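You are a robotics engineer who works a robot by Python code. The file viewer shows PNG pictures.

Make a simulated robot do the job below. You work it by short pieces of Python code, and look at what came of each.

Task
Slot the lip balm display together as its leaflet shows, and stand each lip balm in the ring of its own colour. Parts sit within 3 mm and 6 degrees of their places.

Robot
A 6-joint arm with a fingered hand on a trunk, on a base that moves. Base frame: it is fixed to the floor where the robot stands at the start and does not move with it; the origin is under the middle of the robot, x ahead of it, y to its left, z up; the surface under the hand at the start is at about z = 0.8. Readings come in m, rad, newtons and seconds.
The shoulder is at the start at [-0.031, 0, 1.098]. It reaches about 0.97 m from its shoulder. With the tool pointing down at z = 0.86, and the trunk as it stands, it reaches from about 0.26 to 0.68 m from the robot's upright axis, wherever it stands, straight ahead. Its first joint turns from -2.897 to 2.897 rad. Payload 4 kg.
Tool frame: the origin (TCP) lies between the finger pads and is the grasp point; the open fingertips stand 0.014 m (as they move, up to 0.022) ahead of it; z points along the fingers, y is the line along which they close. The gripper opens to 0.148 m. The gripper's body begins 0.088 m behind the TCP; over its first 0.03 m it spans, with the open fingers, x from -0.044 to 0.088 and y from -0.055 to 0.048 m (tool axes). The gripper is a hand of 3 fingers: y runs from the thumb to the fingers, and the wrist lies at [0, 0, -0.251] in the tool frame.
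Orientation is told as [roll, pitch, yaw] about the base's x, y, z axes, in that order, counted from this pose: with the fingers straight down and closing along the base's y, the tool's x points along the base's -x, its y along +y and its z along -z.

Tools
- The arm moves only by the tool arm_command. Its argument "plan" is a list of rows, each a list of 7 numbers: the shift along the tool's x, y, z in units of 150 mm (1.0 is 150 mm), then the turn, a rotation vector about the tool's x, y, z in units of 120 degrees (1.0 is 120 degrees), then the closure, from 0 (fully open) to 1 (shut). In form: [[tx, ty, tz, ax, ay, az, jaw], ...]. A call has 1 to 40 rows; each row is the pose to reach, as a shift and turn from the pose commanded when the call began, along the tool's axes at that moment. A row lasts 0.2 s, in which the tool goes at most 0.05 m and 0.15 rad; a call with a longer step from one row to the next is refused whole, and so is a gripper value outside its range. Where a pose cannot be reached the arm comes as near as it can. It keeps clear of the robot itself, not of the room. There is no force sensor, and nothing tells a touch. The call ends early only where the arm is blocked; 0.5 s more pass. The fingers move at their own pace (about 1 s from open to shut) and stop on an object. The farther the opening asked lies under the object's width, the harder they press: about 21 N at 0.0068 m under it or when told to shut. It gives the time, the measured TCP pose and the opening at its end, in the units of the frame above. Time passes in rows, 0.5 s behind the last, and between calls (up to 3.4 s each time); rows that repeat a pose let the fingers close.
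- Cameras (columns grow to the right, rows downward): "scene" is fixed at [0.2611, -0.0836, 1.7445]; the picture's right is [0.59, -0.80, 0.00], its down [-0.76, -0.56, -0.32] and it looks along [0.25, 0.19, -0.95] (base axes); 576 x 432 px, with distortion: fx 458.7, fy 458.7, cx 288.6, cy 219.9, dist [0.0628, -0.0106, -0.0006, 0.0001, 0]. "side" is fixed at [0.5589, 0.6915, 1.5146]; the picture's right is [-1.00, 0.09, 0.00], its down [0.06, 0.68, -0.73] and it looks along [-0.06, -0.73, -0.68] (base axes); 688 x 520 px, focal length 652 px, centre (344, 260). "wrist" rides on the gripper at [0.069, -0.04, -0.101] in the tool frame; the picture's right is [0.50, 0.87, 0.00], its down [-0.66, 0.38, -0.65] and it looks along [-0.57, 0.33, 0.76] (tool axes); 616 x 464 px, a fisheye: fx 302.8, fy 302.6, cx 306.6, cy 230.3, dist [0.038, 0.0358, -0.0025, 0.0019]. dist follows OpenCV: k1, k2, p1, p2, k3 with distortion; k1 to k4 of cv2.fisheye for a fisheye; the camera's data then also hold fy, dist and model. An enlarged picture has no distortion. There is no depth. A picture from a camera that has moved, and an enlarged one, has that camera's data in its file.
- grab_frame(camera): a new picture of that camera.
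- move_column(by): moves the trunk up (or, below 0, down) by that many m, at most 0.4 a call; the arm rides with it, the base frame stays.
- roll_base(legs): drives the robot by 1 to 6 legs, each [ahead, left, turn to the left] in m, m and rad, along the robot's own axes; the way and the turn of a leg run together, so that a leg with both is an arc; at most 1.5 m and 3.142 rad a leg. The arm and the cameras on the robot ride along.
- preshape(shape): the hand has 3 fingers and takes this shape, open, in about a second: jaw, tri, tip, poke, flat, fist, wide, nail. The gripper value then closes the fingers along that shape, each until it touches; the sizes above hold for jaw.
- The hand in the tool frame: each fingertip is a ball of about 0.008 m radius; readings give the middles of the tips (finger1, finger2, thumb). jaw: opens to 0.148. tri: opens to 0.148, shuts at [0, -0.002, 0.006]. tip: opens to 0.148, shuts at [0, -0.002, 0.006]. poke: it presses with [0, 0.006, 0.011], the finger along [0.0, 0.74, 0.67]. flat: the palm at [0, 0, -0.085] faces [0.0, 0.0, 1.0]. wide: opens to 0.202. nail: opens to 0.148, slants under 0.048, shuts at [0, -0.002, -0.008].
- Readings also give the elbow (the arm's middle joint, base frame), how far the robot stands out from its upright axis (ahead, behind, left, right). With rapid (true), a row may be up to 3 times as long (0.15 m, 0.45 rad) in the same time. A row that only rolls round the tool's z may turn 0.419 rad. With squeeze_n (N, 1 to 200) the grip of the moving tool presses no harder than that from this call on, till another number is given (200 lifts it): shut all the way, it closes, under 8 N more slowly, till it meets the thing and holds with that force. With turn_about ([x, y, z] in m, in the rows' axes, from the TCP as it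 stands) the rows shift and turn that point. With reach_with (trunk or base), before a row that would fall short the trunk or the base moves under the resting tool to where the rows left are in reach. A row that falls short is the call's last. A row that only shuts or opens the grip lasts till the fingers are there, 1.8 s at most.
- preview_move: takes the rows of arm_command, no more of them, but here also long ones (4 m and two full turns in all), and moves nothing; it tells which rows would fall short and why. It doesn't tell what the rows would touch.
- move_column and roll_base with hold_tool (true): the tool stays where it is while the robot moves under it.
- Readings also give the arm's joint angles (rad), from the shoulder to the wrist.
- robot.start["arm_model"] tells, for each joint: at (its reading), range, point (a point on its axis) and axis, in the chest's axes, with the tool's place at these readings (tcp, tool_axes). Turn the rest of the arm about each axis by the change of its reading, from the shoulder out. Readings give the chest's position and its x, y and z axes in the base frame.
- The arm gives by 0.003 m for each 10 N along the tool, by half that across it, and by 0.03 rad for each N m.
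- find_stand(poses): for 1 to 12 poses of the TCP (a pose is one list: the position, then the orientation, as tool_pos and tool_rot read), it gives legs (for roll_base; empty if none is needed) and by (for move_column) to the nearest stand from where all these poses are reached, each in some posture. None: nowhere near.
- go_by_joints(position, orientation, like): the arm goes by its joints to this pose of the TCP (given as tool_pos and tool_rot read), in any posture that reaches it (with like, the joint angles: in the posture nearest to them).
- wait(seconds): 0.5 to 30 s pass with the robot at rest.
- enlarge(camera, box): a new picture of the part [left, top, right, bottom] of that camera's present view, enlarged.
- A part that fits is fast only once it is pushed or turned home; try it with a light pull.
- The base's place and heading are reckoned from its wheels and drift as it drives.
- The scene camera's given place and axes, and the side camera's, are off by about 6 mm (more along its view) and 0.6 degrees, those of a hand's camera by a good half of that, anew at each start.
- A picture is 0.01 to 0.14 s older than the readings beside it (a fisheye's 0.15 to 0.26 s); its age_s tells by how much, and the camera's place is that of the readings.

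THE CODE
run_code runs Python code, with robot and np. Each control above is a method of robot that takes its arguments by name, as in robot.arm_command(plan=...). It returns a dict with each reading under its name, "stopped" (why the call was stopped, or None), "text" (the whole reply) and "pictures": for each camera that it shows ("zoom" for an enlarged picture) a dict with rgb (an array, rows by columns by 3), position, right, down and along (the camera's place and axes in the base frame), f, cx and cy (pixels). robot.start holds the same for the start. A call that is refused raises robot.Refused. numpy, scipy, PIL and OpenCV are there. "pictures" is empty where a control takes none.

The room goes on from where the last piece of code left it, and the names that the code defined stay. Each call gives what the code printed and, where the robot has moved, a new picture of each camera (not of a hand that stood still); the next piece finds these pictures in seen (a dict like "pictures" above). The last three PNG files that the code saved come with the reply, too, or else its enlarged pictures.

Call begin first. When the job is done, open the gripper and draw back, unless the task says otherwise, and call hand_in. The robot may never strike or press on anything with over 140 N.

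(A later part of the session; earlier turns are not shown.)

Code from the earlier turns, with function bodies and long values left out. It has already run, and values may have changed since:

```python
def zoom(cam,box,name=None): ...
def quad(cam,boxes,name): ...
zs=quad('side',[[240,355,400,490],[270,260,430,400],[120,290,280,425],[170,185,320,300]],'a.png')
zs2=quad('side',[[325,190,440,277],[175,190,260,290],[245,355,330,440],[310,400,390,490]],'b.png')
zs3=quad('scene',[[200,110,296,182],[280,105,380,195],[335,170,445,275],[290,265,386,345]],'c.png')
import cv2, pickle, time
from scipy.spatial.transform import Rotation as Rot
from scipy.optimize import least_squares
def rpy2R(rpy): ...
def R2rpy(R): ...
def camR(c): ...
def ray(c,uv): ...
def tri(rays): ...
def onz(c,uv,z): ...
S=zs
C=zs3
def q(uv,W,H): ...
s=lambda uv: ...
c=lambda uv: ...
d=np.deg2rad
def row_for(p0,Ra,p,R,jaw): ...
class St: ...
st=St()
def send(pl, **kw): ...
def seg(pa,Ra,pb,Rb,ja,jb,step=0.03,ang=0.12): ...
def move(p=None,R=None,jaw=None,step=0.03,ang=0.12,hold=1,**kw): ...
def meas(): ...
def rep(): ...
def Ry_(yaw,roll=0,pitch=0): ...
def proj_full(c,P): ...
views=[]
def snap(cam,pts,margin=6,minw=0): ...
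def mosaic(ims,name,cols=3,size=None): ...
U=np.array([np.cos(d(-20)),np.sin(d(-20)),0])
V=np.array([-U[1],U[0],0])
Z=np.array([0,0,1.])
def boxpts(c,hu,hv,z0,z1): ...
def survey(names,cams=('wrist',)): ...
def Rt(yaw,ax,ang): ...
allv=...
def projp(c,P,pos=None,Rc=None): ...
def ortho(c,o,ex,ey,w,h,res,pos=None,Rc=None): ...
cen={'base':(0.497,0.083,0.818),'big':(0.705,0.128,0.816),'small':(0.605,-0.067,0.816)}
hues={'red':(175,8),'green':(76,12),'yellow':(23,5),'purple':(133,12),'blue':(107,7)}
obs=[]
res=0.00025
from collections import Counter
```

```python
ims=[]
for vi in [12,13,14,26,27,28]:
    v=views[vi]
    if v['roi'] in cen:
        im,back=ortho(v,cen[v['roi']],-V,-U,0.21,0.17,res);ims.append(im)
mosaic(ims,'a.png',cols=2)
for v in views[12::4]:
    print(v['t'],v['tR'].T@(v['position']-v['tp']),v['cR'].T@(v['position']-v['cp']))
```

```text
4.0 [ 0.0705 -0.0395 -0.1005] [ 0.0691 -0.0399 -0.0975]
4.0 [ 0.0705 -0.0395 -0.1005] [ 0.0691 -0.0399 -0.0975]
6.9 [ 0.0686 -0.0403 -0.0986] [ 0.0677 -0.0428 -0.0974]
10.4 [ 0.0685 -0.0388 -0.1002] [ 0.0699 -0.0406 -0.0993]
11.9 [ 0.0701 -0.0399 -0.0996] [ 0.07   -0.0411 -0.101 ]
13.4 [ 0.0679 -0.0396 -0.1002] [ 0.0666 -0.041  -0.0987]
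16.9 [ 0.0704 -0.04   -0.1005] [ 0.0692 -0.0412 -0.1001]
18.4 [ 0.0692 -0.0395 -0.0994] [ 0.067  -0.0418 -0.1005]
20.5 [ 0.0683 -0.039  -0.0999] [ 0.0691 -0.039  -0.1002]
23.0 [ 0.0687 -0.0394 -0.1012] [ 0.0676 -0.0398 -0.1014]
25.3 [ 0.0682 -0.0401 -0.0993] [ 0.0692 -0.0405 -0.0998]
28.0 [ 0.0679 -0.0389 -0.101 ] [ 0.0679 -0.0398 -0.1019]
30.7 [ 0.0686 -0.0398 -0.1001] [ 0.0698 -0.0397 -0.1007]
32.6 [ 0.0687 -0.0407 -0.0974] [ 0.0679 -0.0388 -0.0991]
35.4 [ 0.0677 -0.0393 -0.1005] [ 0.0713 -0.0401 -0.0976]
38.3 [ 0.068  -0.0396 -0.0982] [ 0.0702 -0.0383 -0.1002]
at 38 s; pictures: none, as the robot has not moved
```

View /workdir/runs/start0/a.png

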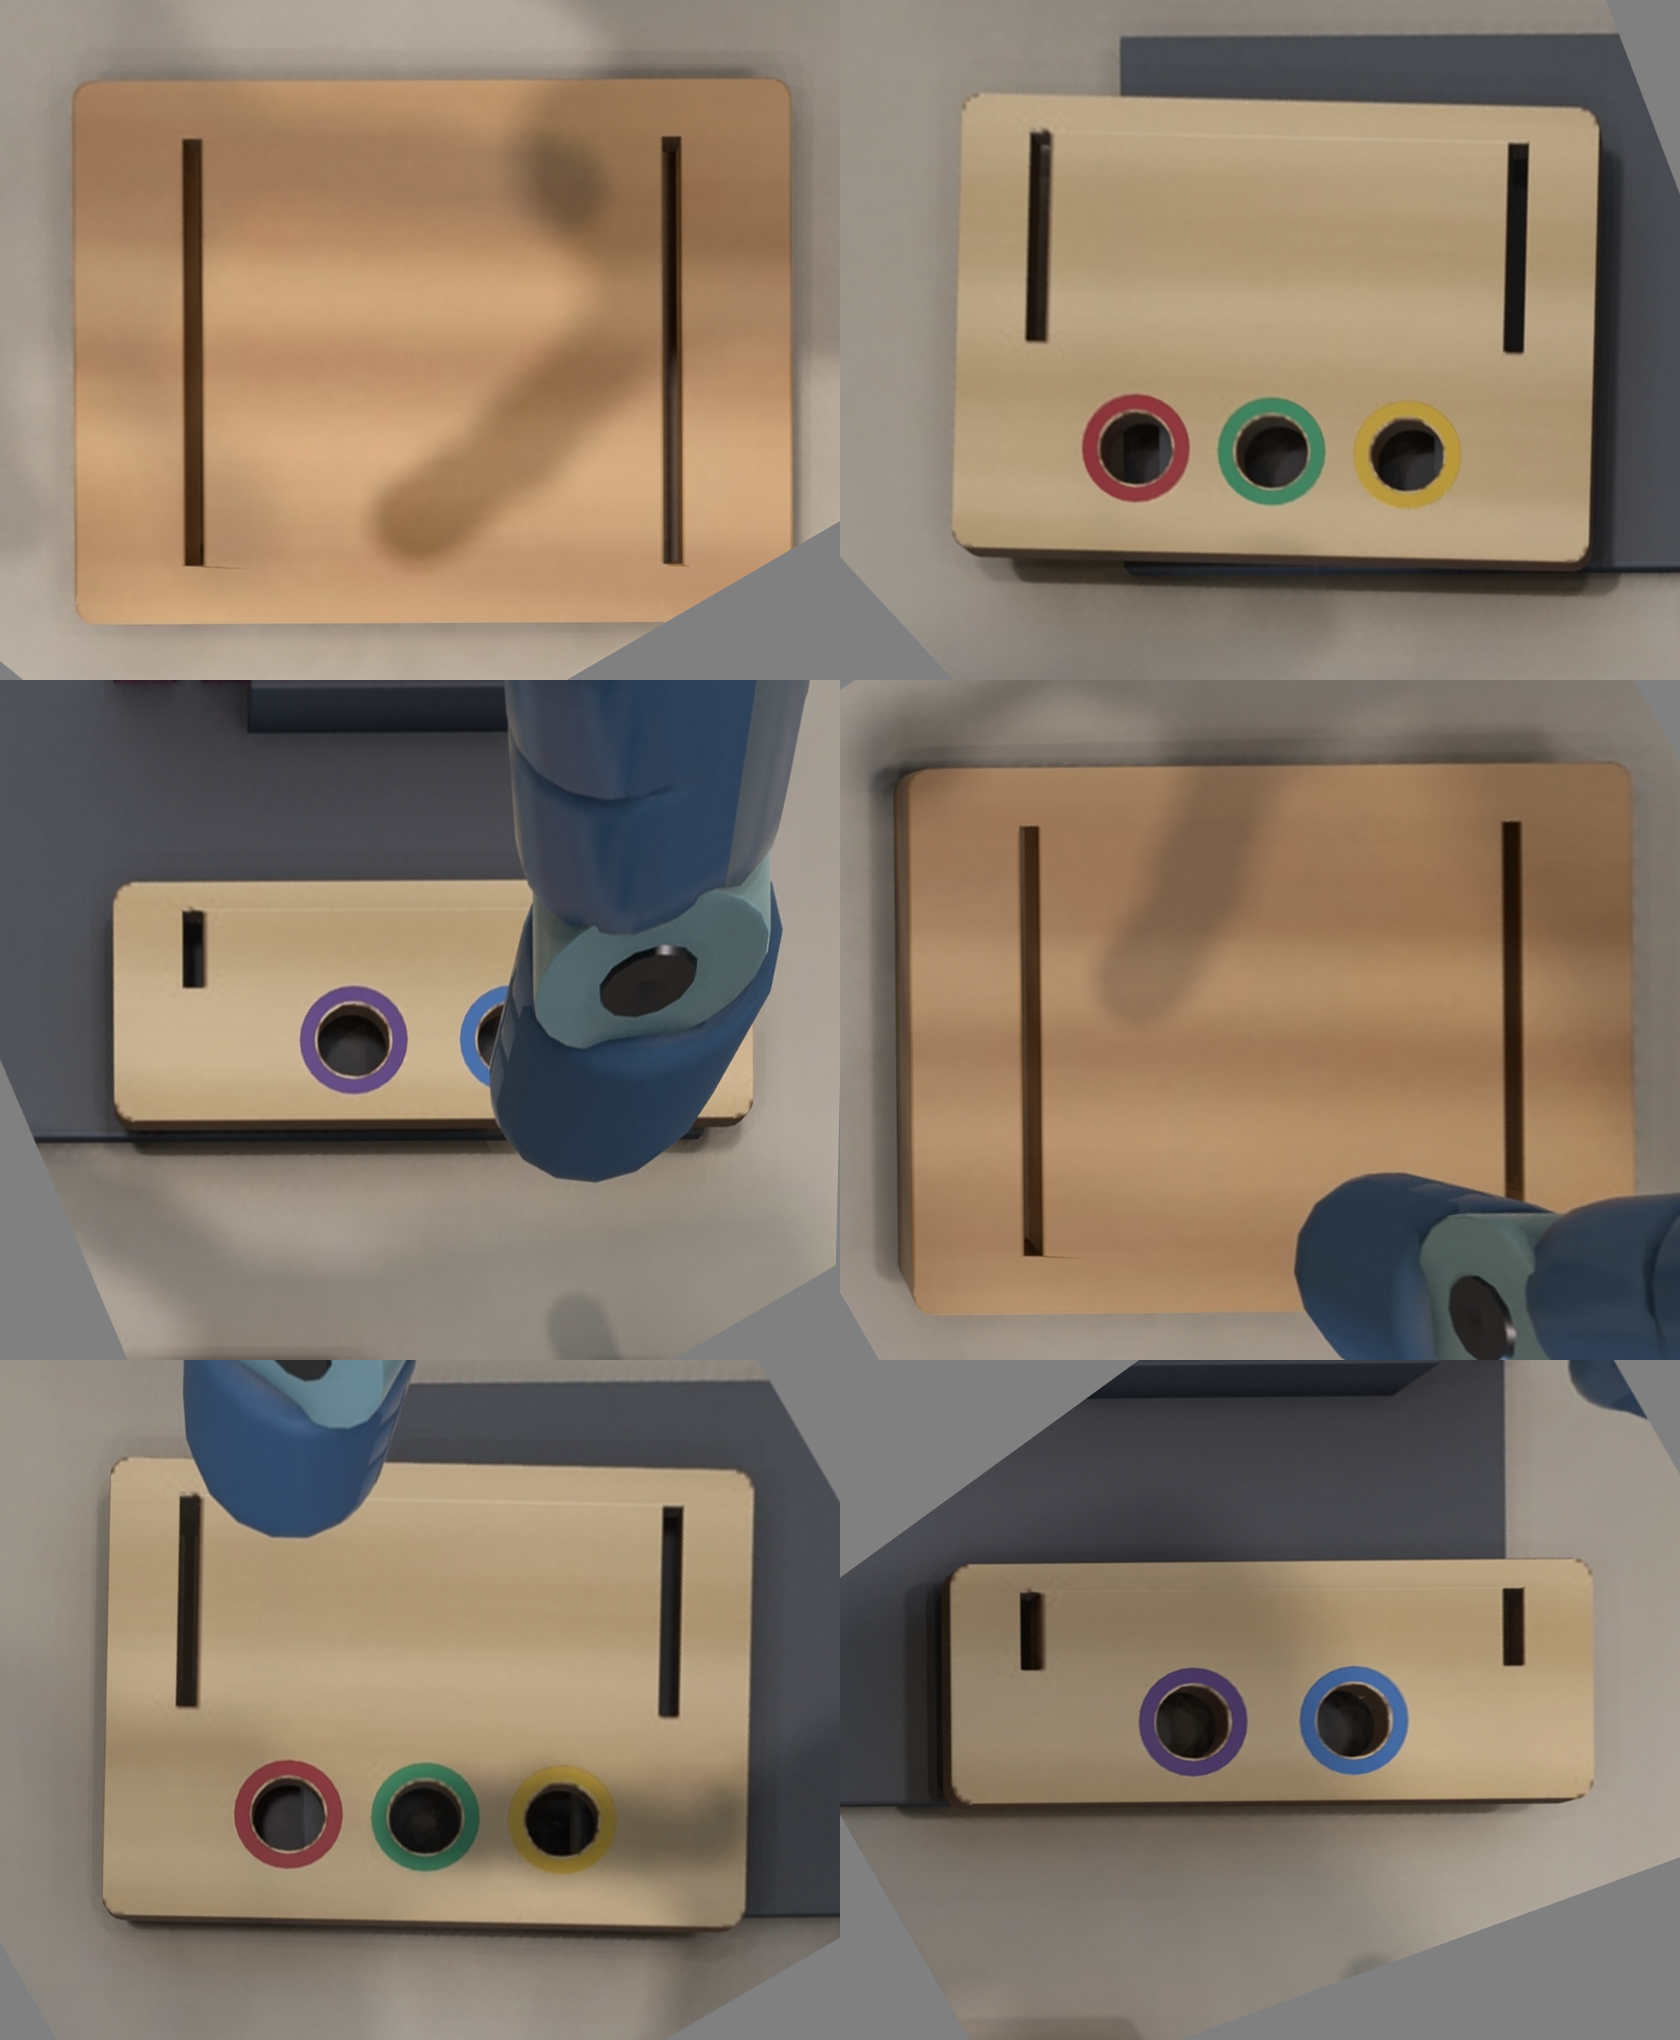

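```python
obs=[o for o in obs if o[1] not in hues]
for vi,v in enumerate(views):
    if v['roi'] not in ('big','small'): continue
    im,back=ortho(v,cen[v['roi']],-V,-U,0.21,0.17,res)
    hsv=cv2.cvtColor(im,cv2.COLOR_RGB2HSV).astype(int)
    for nme,(h0,dh) in hues.items():
        if (v['roi']=='big')!=(nme in('red','green','yellow')): continue
        m=(np.abs((hsv[...,0]-h0+90)%180-90)<=dh)&(hsv[...,1]>(135 if nme=='yellow' else 70))&(hsv[...,2]>50)
        cs,_=cv2.findContours(m.astype(np.uint8),cv2.RETR_LIST,cv2.CHAIN_APPROX_NONE)
        for cc in cs:
            if len(cc)<200: continue
            (ex,ey),(a,b),_=cv2.fitEllipse(cc)
            if 0.025<a*res<0.029 and 0.025<b*res<0.029 and abs(cv2.contourArea(cc)/(np.pi*a*b/4)-1)<0.02:
                obs.append((vi,nme,projp(v,back((ex,ey)))[0]));break
print(Counter(o[1] for o in obs))
keys=sorted(set((views[o[0]]['cam'],views[o[0]]['t']) for o in obs)); names=sorted(set(o[1] for o in obs))
kv={k:[v for v in views if (v['cam'],v['t'])==k][0] for k in keys}
P0={n:np.mean([onz(views[o[0]],o[2],0.817) for o in obs if o[1]==n and views[o[0]]['cam']=='wrist'],0) for n in names}
def unpack(x):
    m=x[:6];P={n:x[6+3*i:9+3*i] for i,n in enumerate(names)};o=6+3*len(names)
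    D={k:x[o+6*i:o+6*i+6] for i,k in enumerate(keys)}
    return m,P,D
def campose(v,m,dl):
    Rc=camR(v);p=np.array(v['position'])
    if v['cam']=='wrist':
        p=p+v['tR']@m[:3];Rc=Rot.from_rotvec(v['tR']@m[3:]).as_matrix()@Rc
    return p+dl[:3],Rot.from_rotvec(dl[3:]).as_matrix()@Rc
def resid(x,sp=0.001,sr=0.002):
    m,P,D=unpack(x);r=[]
    cp={k:campose(kv[k],m,D[k]) for k in keys}
    for vi,n,uv in obs:
        v=views[vi];p,Rc=cp[(v['cam'],v['t'])]
        r+=list((projp(v,P[n],p,Rc)[0]-uv)/v['f']*np.linalg.norm(P[n]-p)/0.00015)
    for k in keys:
        r+=list(D[k][:3]/(sp if k[0]=='wrist' else 0.01))+list(D[k][3:]/(sr if k[0]=='wrist' else 0.015))
    r+=list(m[:3]/0.003)+list(m[3:]/0.006)
    return np.array(r)
x0=np.r_[np.zeros(6),np.concatenate([P0[n] for n in names]),np.zeros(6*len(keys))]
sol=least_squares(resid,x0,loss='soft_l1',x_scale=1e-3)
m,P,D=unpack(sol.x);print('mount',m[:3]*1e3,np.rad2deg(m[3:]));print('rms',np.sqrt(np.mean(sol.fun[:2*len(obs)]**2))*0.15)
for n in names: print(n,P[n])
TC=np.array([0.069,-0.04,-0.1])
for k in keys:
    v=kv[k];p,Rc=campose(v,m,D[k])
    print(k,sum((views[o[0]]['cam'],views[o[0]]['t'])==k for o in obs),np.round(D[k][:3]*1e3,1),np.round(np.rad2deg(D[k][3:]),2),end=' ')
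    if k[0]=='wrist': print('vs meas',np.round((p-v['tp']-v['tR']@(TC+m[:3]))*1e3,1),'vs cmd',np.round((p-v['cp']-v['cR']@(TC+m[:3]))*1e3,1))
    else: print()
```

```text
Counter({'green': 16, 'yellow': 16, 'baseR': 15, 'smallL': 15, 'bigR': 14, 'purple': 14, 'baseL': 13, 'red': 13, 'smallR': 11, 'blue': 11, 'bigL': 10})
mount [ 1.8962 -0.3536  0.6517] [ 0.0759 -0.118   0.2578]
rms 0.06701851468589476
baseL [0.5115 0.1393 0.8187]
baseR [0.4712 0.0263 0.8188]
bigL [0.7463 0.1735 0.8166]
bigR [0.7028 0.0621 0.8167]
blue [ 0.5907 -0.0854  0.8169]
green [0.676  0.137  0.8168]
purple [ 0.6042 -0.0477  0.8169]
red [0.6884 0.1686 0.8168]
smallL [ 0.6391 -0.0179  0.8168]
smallR [ 0.5988 -0.1307  0.8169]
yellow [0.6636 0.1052 0.8168]
('scene', 2.3) 11 [-1.4  0.   8.2] [-0.37 -0.32  0.14] 
('side', 2.3) 11 [-3.3  4.8 -1.4] [-0.19  0.31  0.08] 
('wrist', 4.0) 9 [0.2 0.7 1.5] [0.21 0.12 0.37] vs meas [-1.1  1.7  2. ] vs cmd [ 0.1  0.8 -1. ]
('wrist', 6.9) 9 [-0.3  0.3  0.6] [-0.06 -0.1  -0.03] vs meas [-0.  -0.2 -0.7] vs cmd [-0.1 -2.8 -2. ]
('wrist', 10.4) 9 [-0.8 -0.3 -0.6] [-0.08  0.06 -0.16] vs meas [ 0.2 -1.1 -0.4] vs cmd [-1.   0.8 -1.3]
('wrist', 11.9) 10 [ 0.1 -1.5 -0.4] [0.02 0.02 0.01] vs meas [ 0.6 -0.6 -0.8] vs cmd [-0.6 -0.2  0.6]
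('wrist', 13.4) 5 [ 0.  -0.1  0.4] [-0.03 -0.01  0.  ] vs meas [ 0.  -1.3  0.6] vs cmd [-1.8 -2.1 -0.9]
('wrist', 16.9) 10 [-0.8 -0.6 -0.4] [-0.01 -0.02 -0.11] vs meas [ 0.5 -1.   0.1] vs cmd [-0.2  0.5 -0.3]
('wrist', 18.4) 6 [ 0.8  0.3 -0.3] [-0.02 -0.04  0.  ] vs meas [ 0.8 -0.2 -0.9] vs cmd [-0.4  2.7  0.2]
('wrist', 20.5) 8 [ 0.   0.8 -0.1] [0.08 0.03 0.05] vs meas [-0.3 -0.4 -0.2] vs cmd [0.2 0.  0.4]
('wrist', 23.0) 9 [-0.1  0.  -0.3] [-0.   -0.05  0.12] vs meas [ 0.3 -0.9  0.7] vs cmd [-0.5 -1.8  0.5]
('wrist', 25.3) 10 [ 0.7  0.2 -0.6] [-0.02 -0.05 -0.04] vs meas [ 0.3 -0.8 -0.9] vs cmd [ 0.2  0.4 -0.8]
('wrist', 28.0) 8 [-0.7  0.2 -0.4] [0.05 0.03 0.04] vs meas [ 1.1 -0.3 -0.2] vs cmd [ 0.7 -0.9  0.8]
('wrist', 30.7) 10 [ 0.6  0.3 -0.3] [-0.04 -0.05  0.  ] vs meas [ 0.9  0.4 -0.1] vs cmd [-0.3  1.  -0. ]
('wrist', 32.6) 10 [0.4 0.3 0.9] [ 0.15 -0.09 -0.02] vs meas [ 0.5 -0.5 -1.7] vs cmd [ 1.8  1.1 -0. ]
('wrist', 35.4) 7 [-0.7 -0.6  0.7] [-0.04  0.1  -0.05] vs meas [ 0.7 -0.4  1.2] vs cmd [-2.9  0.1 -1.7]
('wrist', 38.3) 6 [ 0.5 -0.7  0.1] [ 0.02 -0.01 -0.  ] vs meas [ 0.9  0.3 -1.7] vs cmd [-1.5 -0.5  0.3]
at 38 s; pictures: none, as the robot has not moved
```

```python
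MOUNT=m.copy();DD={k:D[k].copy() for k in D}
FIX={'scene':D[('scene',2.3)].copy(),'side':D[('side',2.3)].copy()}
def fix(v):
    if v['cam']=='wrist': dl=DD.get(('wrist',v['t']),np.zeros(6))
    else: dl=FIX[v['cam']]
    v['pos'],v['Rc']=campose(v,MOUNT,dl);return v
for v in views: fix(v)
def ray2(v,uv):
    dd=v['Rc']@np.array([(uv[0]-v['cx'])/v['f'],(uv[1]-v['cy'])/v['f'],1.]);return v['pos'],dd/np.linalg.norm(dd)
def pj(v,P): return projp(v,P,v['pos'],v['Rc'])
for z in zs+zs2: z['cam']='side';z['t']=0;fix(z)
for z in zs3: z['cam']='scene';z['t']=0;fix(z)
for n,(si,su),(ci,cu) in [('red ring',(S[2],(366,870)),(C[1],(761,187))),('post A',(S[0],(138,176)),(C[0],(277,89))),('post B',(S[0],(197,35)),(C[0],(358,202))),
  ('A step',(S[0],(289,346)),(C[0],(191,247))),('B step',(S[0],(340,202)),(C[0],(268,358))),
  ('red top',(zs2[0],(127,166)),(C[3],(950,497))),('green top',(zs2[0],(491,229)),(C[3],(728,649))),('yellow top',(zs2[0],(308,197)),(C[3],(840,573))),('blue top',(zs2[0],(259,70)),(C[3],(974,650))),('purple top',(zs2[0],(436,101)),(C[3],(864,726))),
  ('hdr notch',(zs2[1],(935,417)),(C[2],(306,508))),('hdr notch2',(zs2[1],(1089,166)),(C[2],(448,686)))]:
    p,e=tri([ray2(si,s(su)),ray2(ci,c(cu))]);print(n,p,e[0],'uv',p@U,p@V)
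sv=[v for v in views if v['roi']=='sides'];print([(v['cam'],v['t']) for v in sv])
```

```text
red ring [0.6885 0.1684 0.8163] 5.270454888809413e-05 uv 0.589364937938064 0.39374205690075625
post A [0.6025 0.2725 0.9114] 0.000530709048891627 uv 0.47294903062669275 0.46209939334531
post B [0.5849 0.2235 0.9114] 0.0004796940950154006 uv 0.4731942653133402 0.4100403554942979
A step [0.562  0.2872 0.8397] 9.821230228383447e-05 uv 0.4298375298269666 0.4620810955719702
B step [0.5439 0.2371 0.8395] 5.600652770238188e-05 uv 0.429988700688907 0.40880605127238745
red top [ 0.4828 -0.0846  0.8711] 0.0001715323704760675 uv 0.4826233110271308 0.08559459194703928
green top [ 0.3921 -0.0526  0.8706] 0.0001295505817878329 uv 0.38641448468284395 0.08464884861661053
yellow top [ 0.4372 -0.0688  0.8708] 8.665330927176564e-06 uv 0.43438899695797945 0.08493269190715053
blue top [ 0.4435 -0.122   0.871 ] 0.0004533488224241488 uv 0.4584924018941283 0.03708587652471326
purple top [ 0.3986 -0.1058  0.8706] 1.6683797154348705e-05 uv 0.4107507121180109 0.036859915564820225
hdr notch [ 0.7144 -0.0447  0.8145] 0.000552022991960504 uv 0.6865898809917351 0.20234765513013933
hdr notch2 [ 0.6739 -0.1569  0.8157] 0.0006098199423082571 uv 0.6869654343269008 0.08301834401010338
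[('scene', 2.3), ('side', 2.3), ('wrist', 4.0), ('wrist', 6.9), ('wrist', 10.4), ('wrist', 18.4), ('wrist', 23.0), ('wrist', 35.4), ('wrist', 38.3)]
at 38 s; pictures: none, as the robot has not moved
```

```python
def gridortho(v,o,ex,ey,w,h,res=0.0002,g=0.01):
    im,back=ortho(v,o,ex,ey,w,h,res,v['pos'],v['Rc']);im=np.ascontiguousarray(im);ny,nx=im.shape[:2]
    im=np.clip(im.astype(float)*1.25,0,255).astype(np.uint8)
    for k in range(-30,31):
        x=int(round(nx/2+k*g/res));y=int(round(ny/2+k*g/res))
        if 0<=x<nx: im[::6,x]=(0,255,255);cv2.putText(im,str(int(round(k*g*1e3))),(x+2,12),0,0.4,(255,255,0),1)
        if 0<=y<ny: im[y,::6]=(0,255,255);cv2.putText(im,str(int(round(-k*g*1e3))),(2,y-2),0,0.4,(255,255,0),1)
    return im
oB=0.43*U+0.411*V+0.85*Z;oA=0.43*U+0.464*V+0.85*Z;oB2=0.43*U+0.407*V+0.85*Z
ims=[gridortho(S[0],oA,U,-Z,0.14,0.14),gridortho(S[0],oB,U,-Z,0.14,0.14),gridortho(sv[-1],oB2,U,-Z,0.14,0.14),gridortho(sv[6],oB2,U,-Z,0.14,0.14)]
mosaic(ims,'a.png',cols=2)
hv=[v for v in views if v['roi']=='hdr'];print([(v['cam'],v['t']) for v in hv])
oH=0.687*U+0.1427*V+0.83*Z
mosaic([gridortho(hv[i],oH,-V,-Z,0.18,0.09) for i in (0,3,5,6)],'b.png',cols=2)
robot.wait(seconds=0.5);
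```

```text
[('scene', 2.3), ('side', 2.3), ('wrist', 4.0), ('wrist', 11.9), ('wrist', 13.4), ('wrist', 20.5), ('wrist', 30.7)]
at 39 s; pictures: scene, wrist, side, a.png, b.png
```

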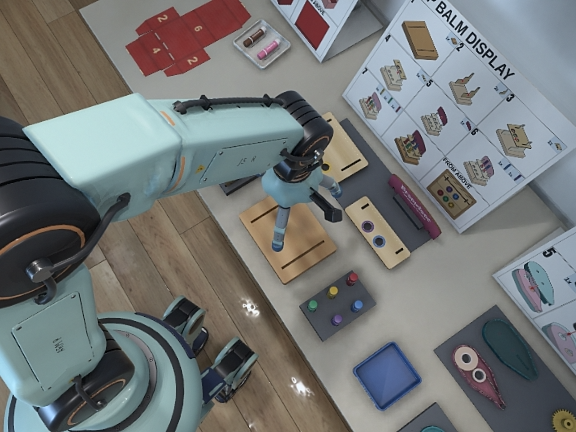

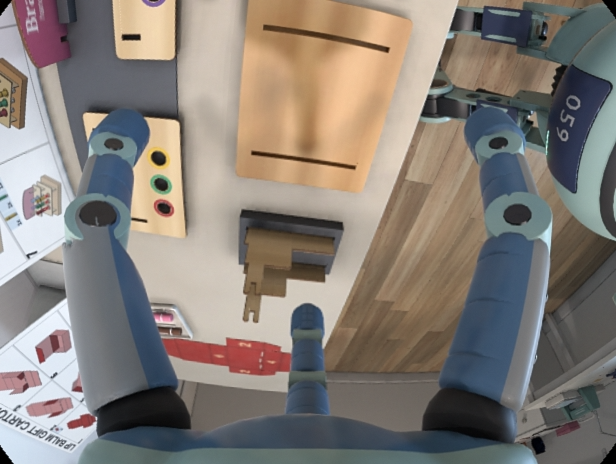

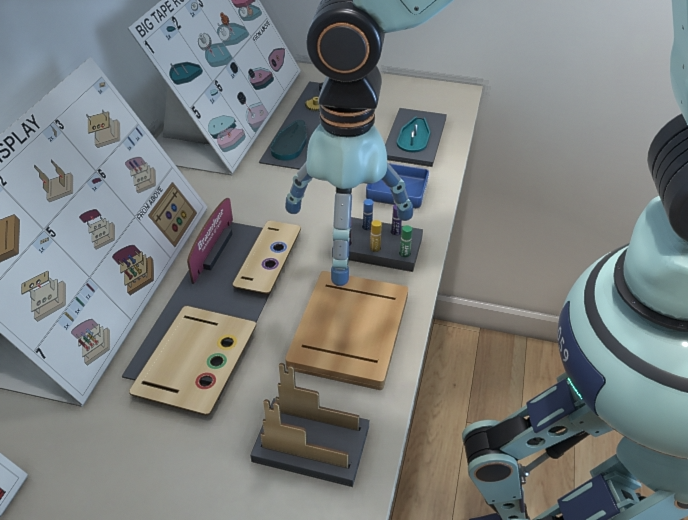

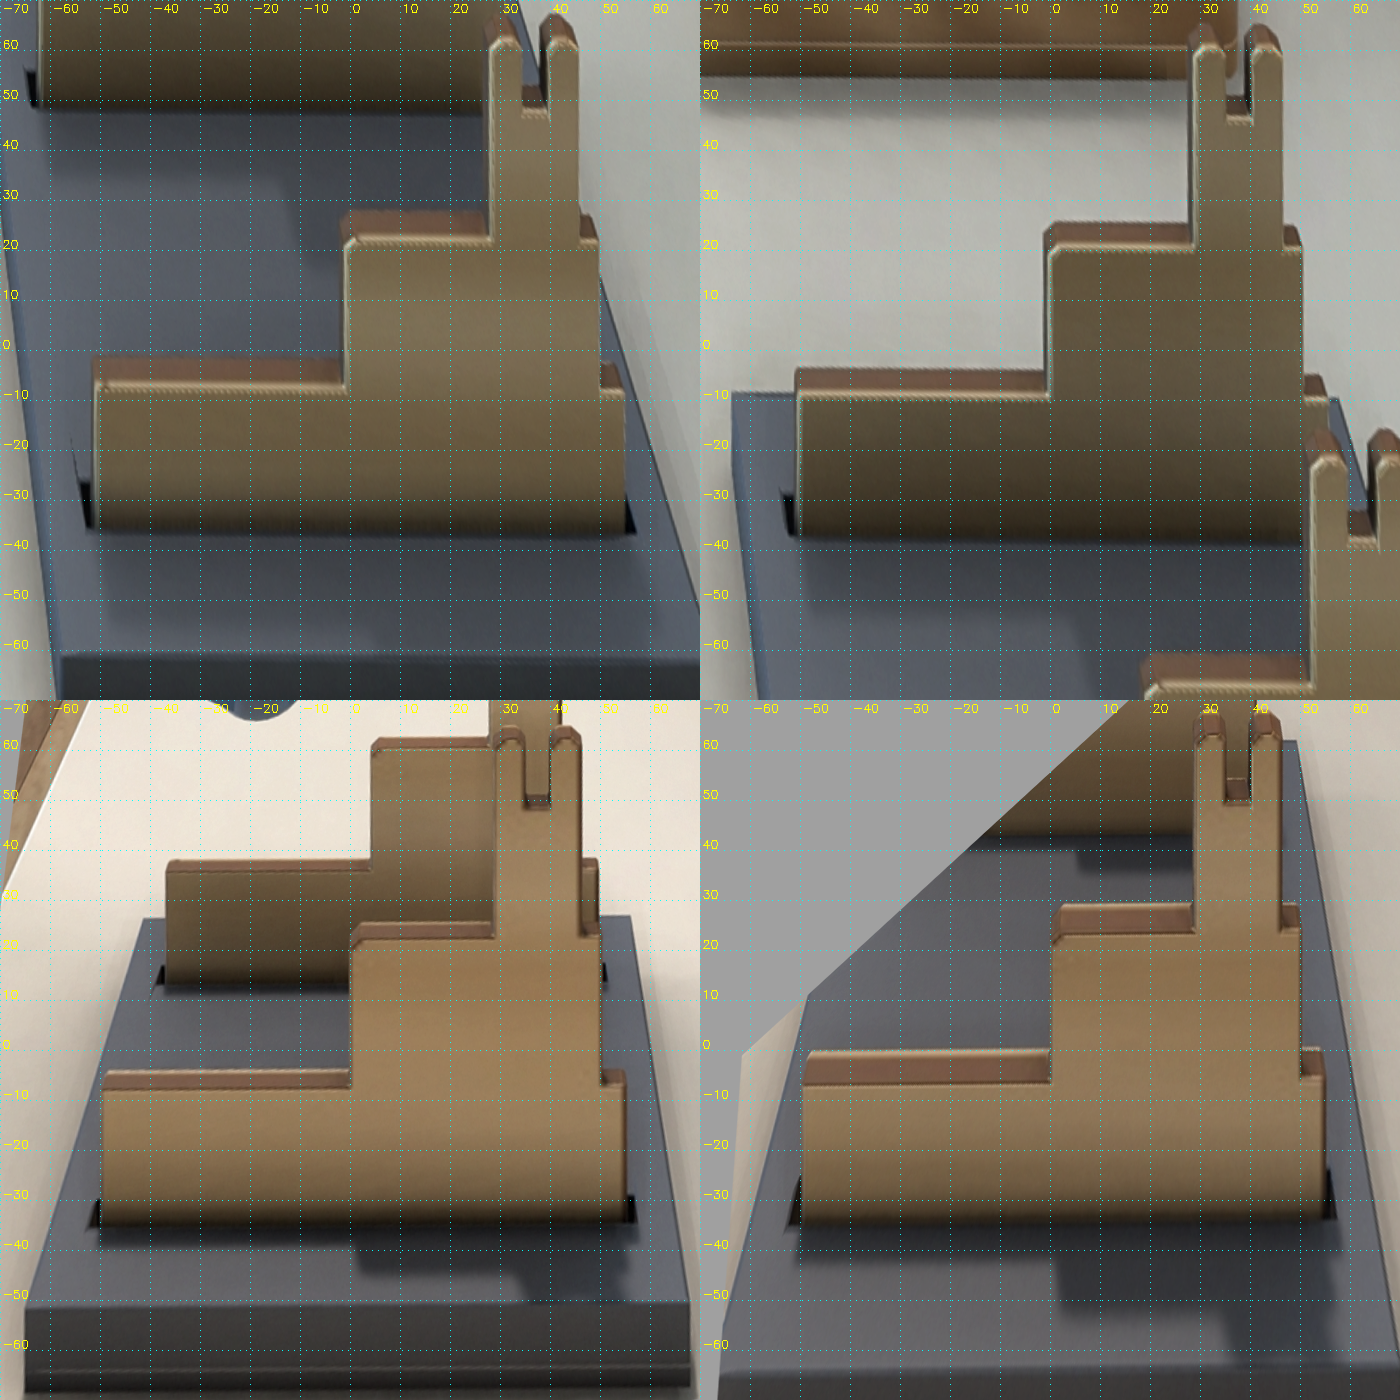

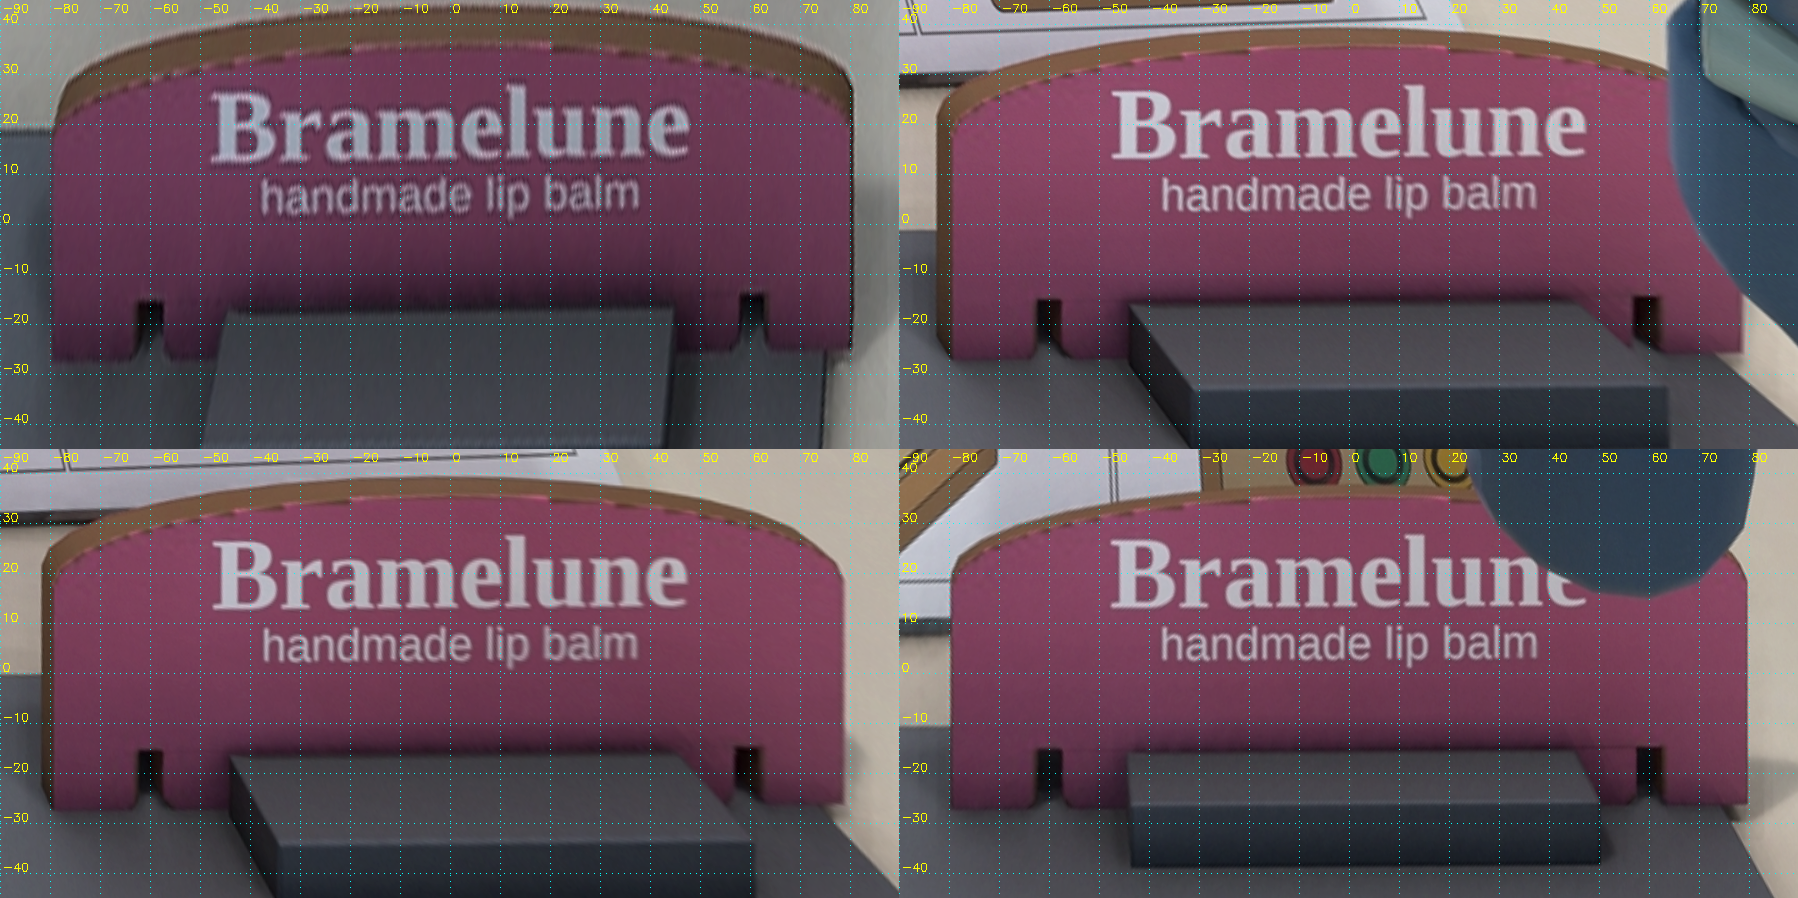

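```python
def snapf(cam,pts,margin=6,minw=0):
    z=snap(cam,pts,margin,minw)
    return None if z is None else fix(z)
def handpts():
    p,R=meas();return np.array([p+R@np.array([a,b,c_]) for a in(-.07,.07) for b in(-.07,.07) for c_ in(-.1,.015)])
move([0.50,0.15,0.99],Ry_(-20),hold=2)
ims=[]
for j in [0.2,0.4,0.6,0.7,0.8,0.9,1.0]:
    move(jaw=j,hold=2);print(j,st.r['finger_gap'],st.r['fingertips'])
    if j in(0.6,0.8,1.0): ims.append(snapf('side',handpts()))
ims2=[]
for sh in ['tri','tip','nail','wide','jaw']:
    st.r=robot.preshape(shape=sh);st.jaw=0;print(sh,st.r['finger_gap'],st.r['fingertips'])
    for j in ([0.8,0.95] if sh!='wide' else [0.2,0.4,0.6]):
        move(jaw=j,hold=3);print(sh,j,st.r['finger_gap'],st.r['fingertips'])
    ims2.append(snapf('side',handpts()))
mosaic(ims+ims2,'a.png',cols=4,size=2000);rep()
```

```text
0.2 0.1161 [[0.0577, 0.0332, 0.0063], [-0.058, 0.0328, 0.0059], [0.0002, -0.0673, 0.0063]]
0.4 0.0878 [[0.0445, 0.0255, 0.0066], [-0.045, 0.0262, 0.0062], [-0.0001, -0.0517, 0.0065]]
0.6 0.058 [[0.0319, 0.0191, 0.0064], [-0.032, 0.0191, 0.0059], [0.0015, -0.0383, 0.0059]]
0.7 0.043 [[0.0249, 0.0147, 0.0059], [-0.0249, 0.0159, 0.0054], [0.0004, -0.0293, 0.0063]]
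0.8 0.03 [[0.0194, 0.0115, 0.0049], [-0.0195, 0.0113, 0.0054], [0.0006, -0.023, 0.0055]]
0.9 0.0142 [[0.0107, 0.0059, 0.0056], [-0.0111, 0.0066, 0.0045], [-0.0004, -0.013, 0.0054]]
1.0 0.0001 [[0.0049, 0.0034, 0.0055], [-0.005, 0.0044, 0.0059], [-0.0002, -0.0058, 0.0059]]
tri 0.1394 [[0.0658, 0.0372, 0.009], [-0.0657, 0.0378, 0.0074], [0.0009, -0.0774, 0.0081]]
tri 0.8 0.0282 [[0.0194, 0.0114, 0.0059], [-0.0202, 0.0122, 0.0055], [0.0003, -0.0222, 0.0068]]
tri 0.95 0.0079 [[0.0094, 0.0057, 0.0051], [-0.0107, 0.0055, 0.0058], [0.0, -0.0116, 0.0056]]
tip 0.1407 [[0.069, 0.0395, 0.0065], [-0.0708, 0.0396, 0.0081], [-0.0007, -0.0819, 0.006]]
tip 0.8 0.0291 [[0.02, 0.0116, 0.0061], [-0.0193, 0.0117, 0.0062], [0.0001, -0.0232, 0.0057]]
tip 0.95 0.0093 [[0.0068, 0.0039, 0.0036], [-0.0079, 0.0038, 0.003], [0.0002, -0.0094, 0.0032]]
nail 0.1405 [[0.0698, 0.0402, 0.0066], [-0.0697, 0.0399, 0.0062], [-0.0001, -0.0815, 0.0055]]
nail 0.8 0.0289 [[0.0205, 0.0116, -0.0079], [-0.0189, 0.0104, -0.0078], [0.0001, -0.0228, -0.0083]]
nail 0.95 0.0076 [[0.01, 0.0058, -0.0085], [-0.0101, 0.0067, -0.008], [0.0007, -0.0122, -0.0078]]
wide 0.2013 [[0.0933, 0.0537, -0.0099], [-0.093, 0.0541, -0.0094], [0.0008, -0.107, -0.0122]]
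wide 0.2 0.16 [[0.0775, 0.0441, 0.0017], [-0.0765, 0.0436, 0.0032], [0.0007, -0.089, 0.0021]]
wide 0.4 0.1186 [[0.059, 0.0338, 0.0062], [-0.0593, 0.0342, 0.0057], [0.0005, -0.0679, 0.0058]]
wide 0.6 0.0801 [[0.0425, 0.0242, 0.0061], [-0.042, 0.0237, 0.0044], [-0.0002, -0.0482, 0.0062]]
jaw 0.1404 [[0.0699, 0.0398, 0.0066], [-0.0697, 0.0407, 0.0065], [-0.0006, -0.0812, 0.0063]]
jaw 0.8 0.0293 [[0.0189, 0.0115, 0.0061], [-0.0203, 0.0105, 0.006], [-0.0007, -0.0229, 0.0056]]
jaw 0.95 0.008 [[0.0103, 0.006, 0.005], [-0.0105, 0.0065, 0.0064], [-0.0006, -0.0119, 0.0064]]
t 81.4 cmd [0.5  0.15 0.99] [  0.   0. -20.] err mm [-1.1 -0.5 -0.1] deg [-0.15 -0.07 -0.11] gap 0.008 chestz 1.1023
at 81 s; pictures: scene, wrist, side, a.png
```

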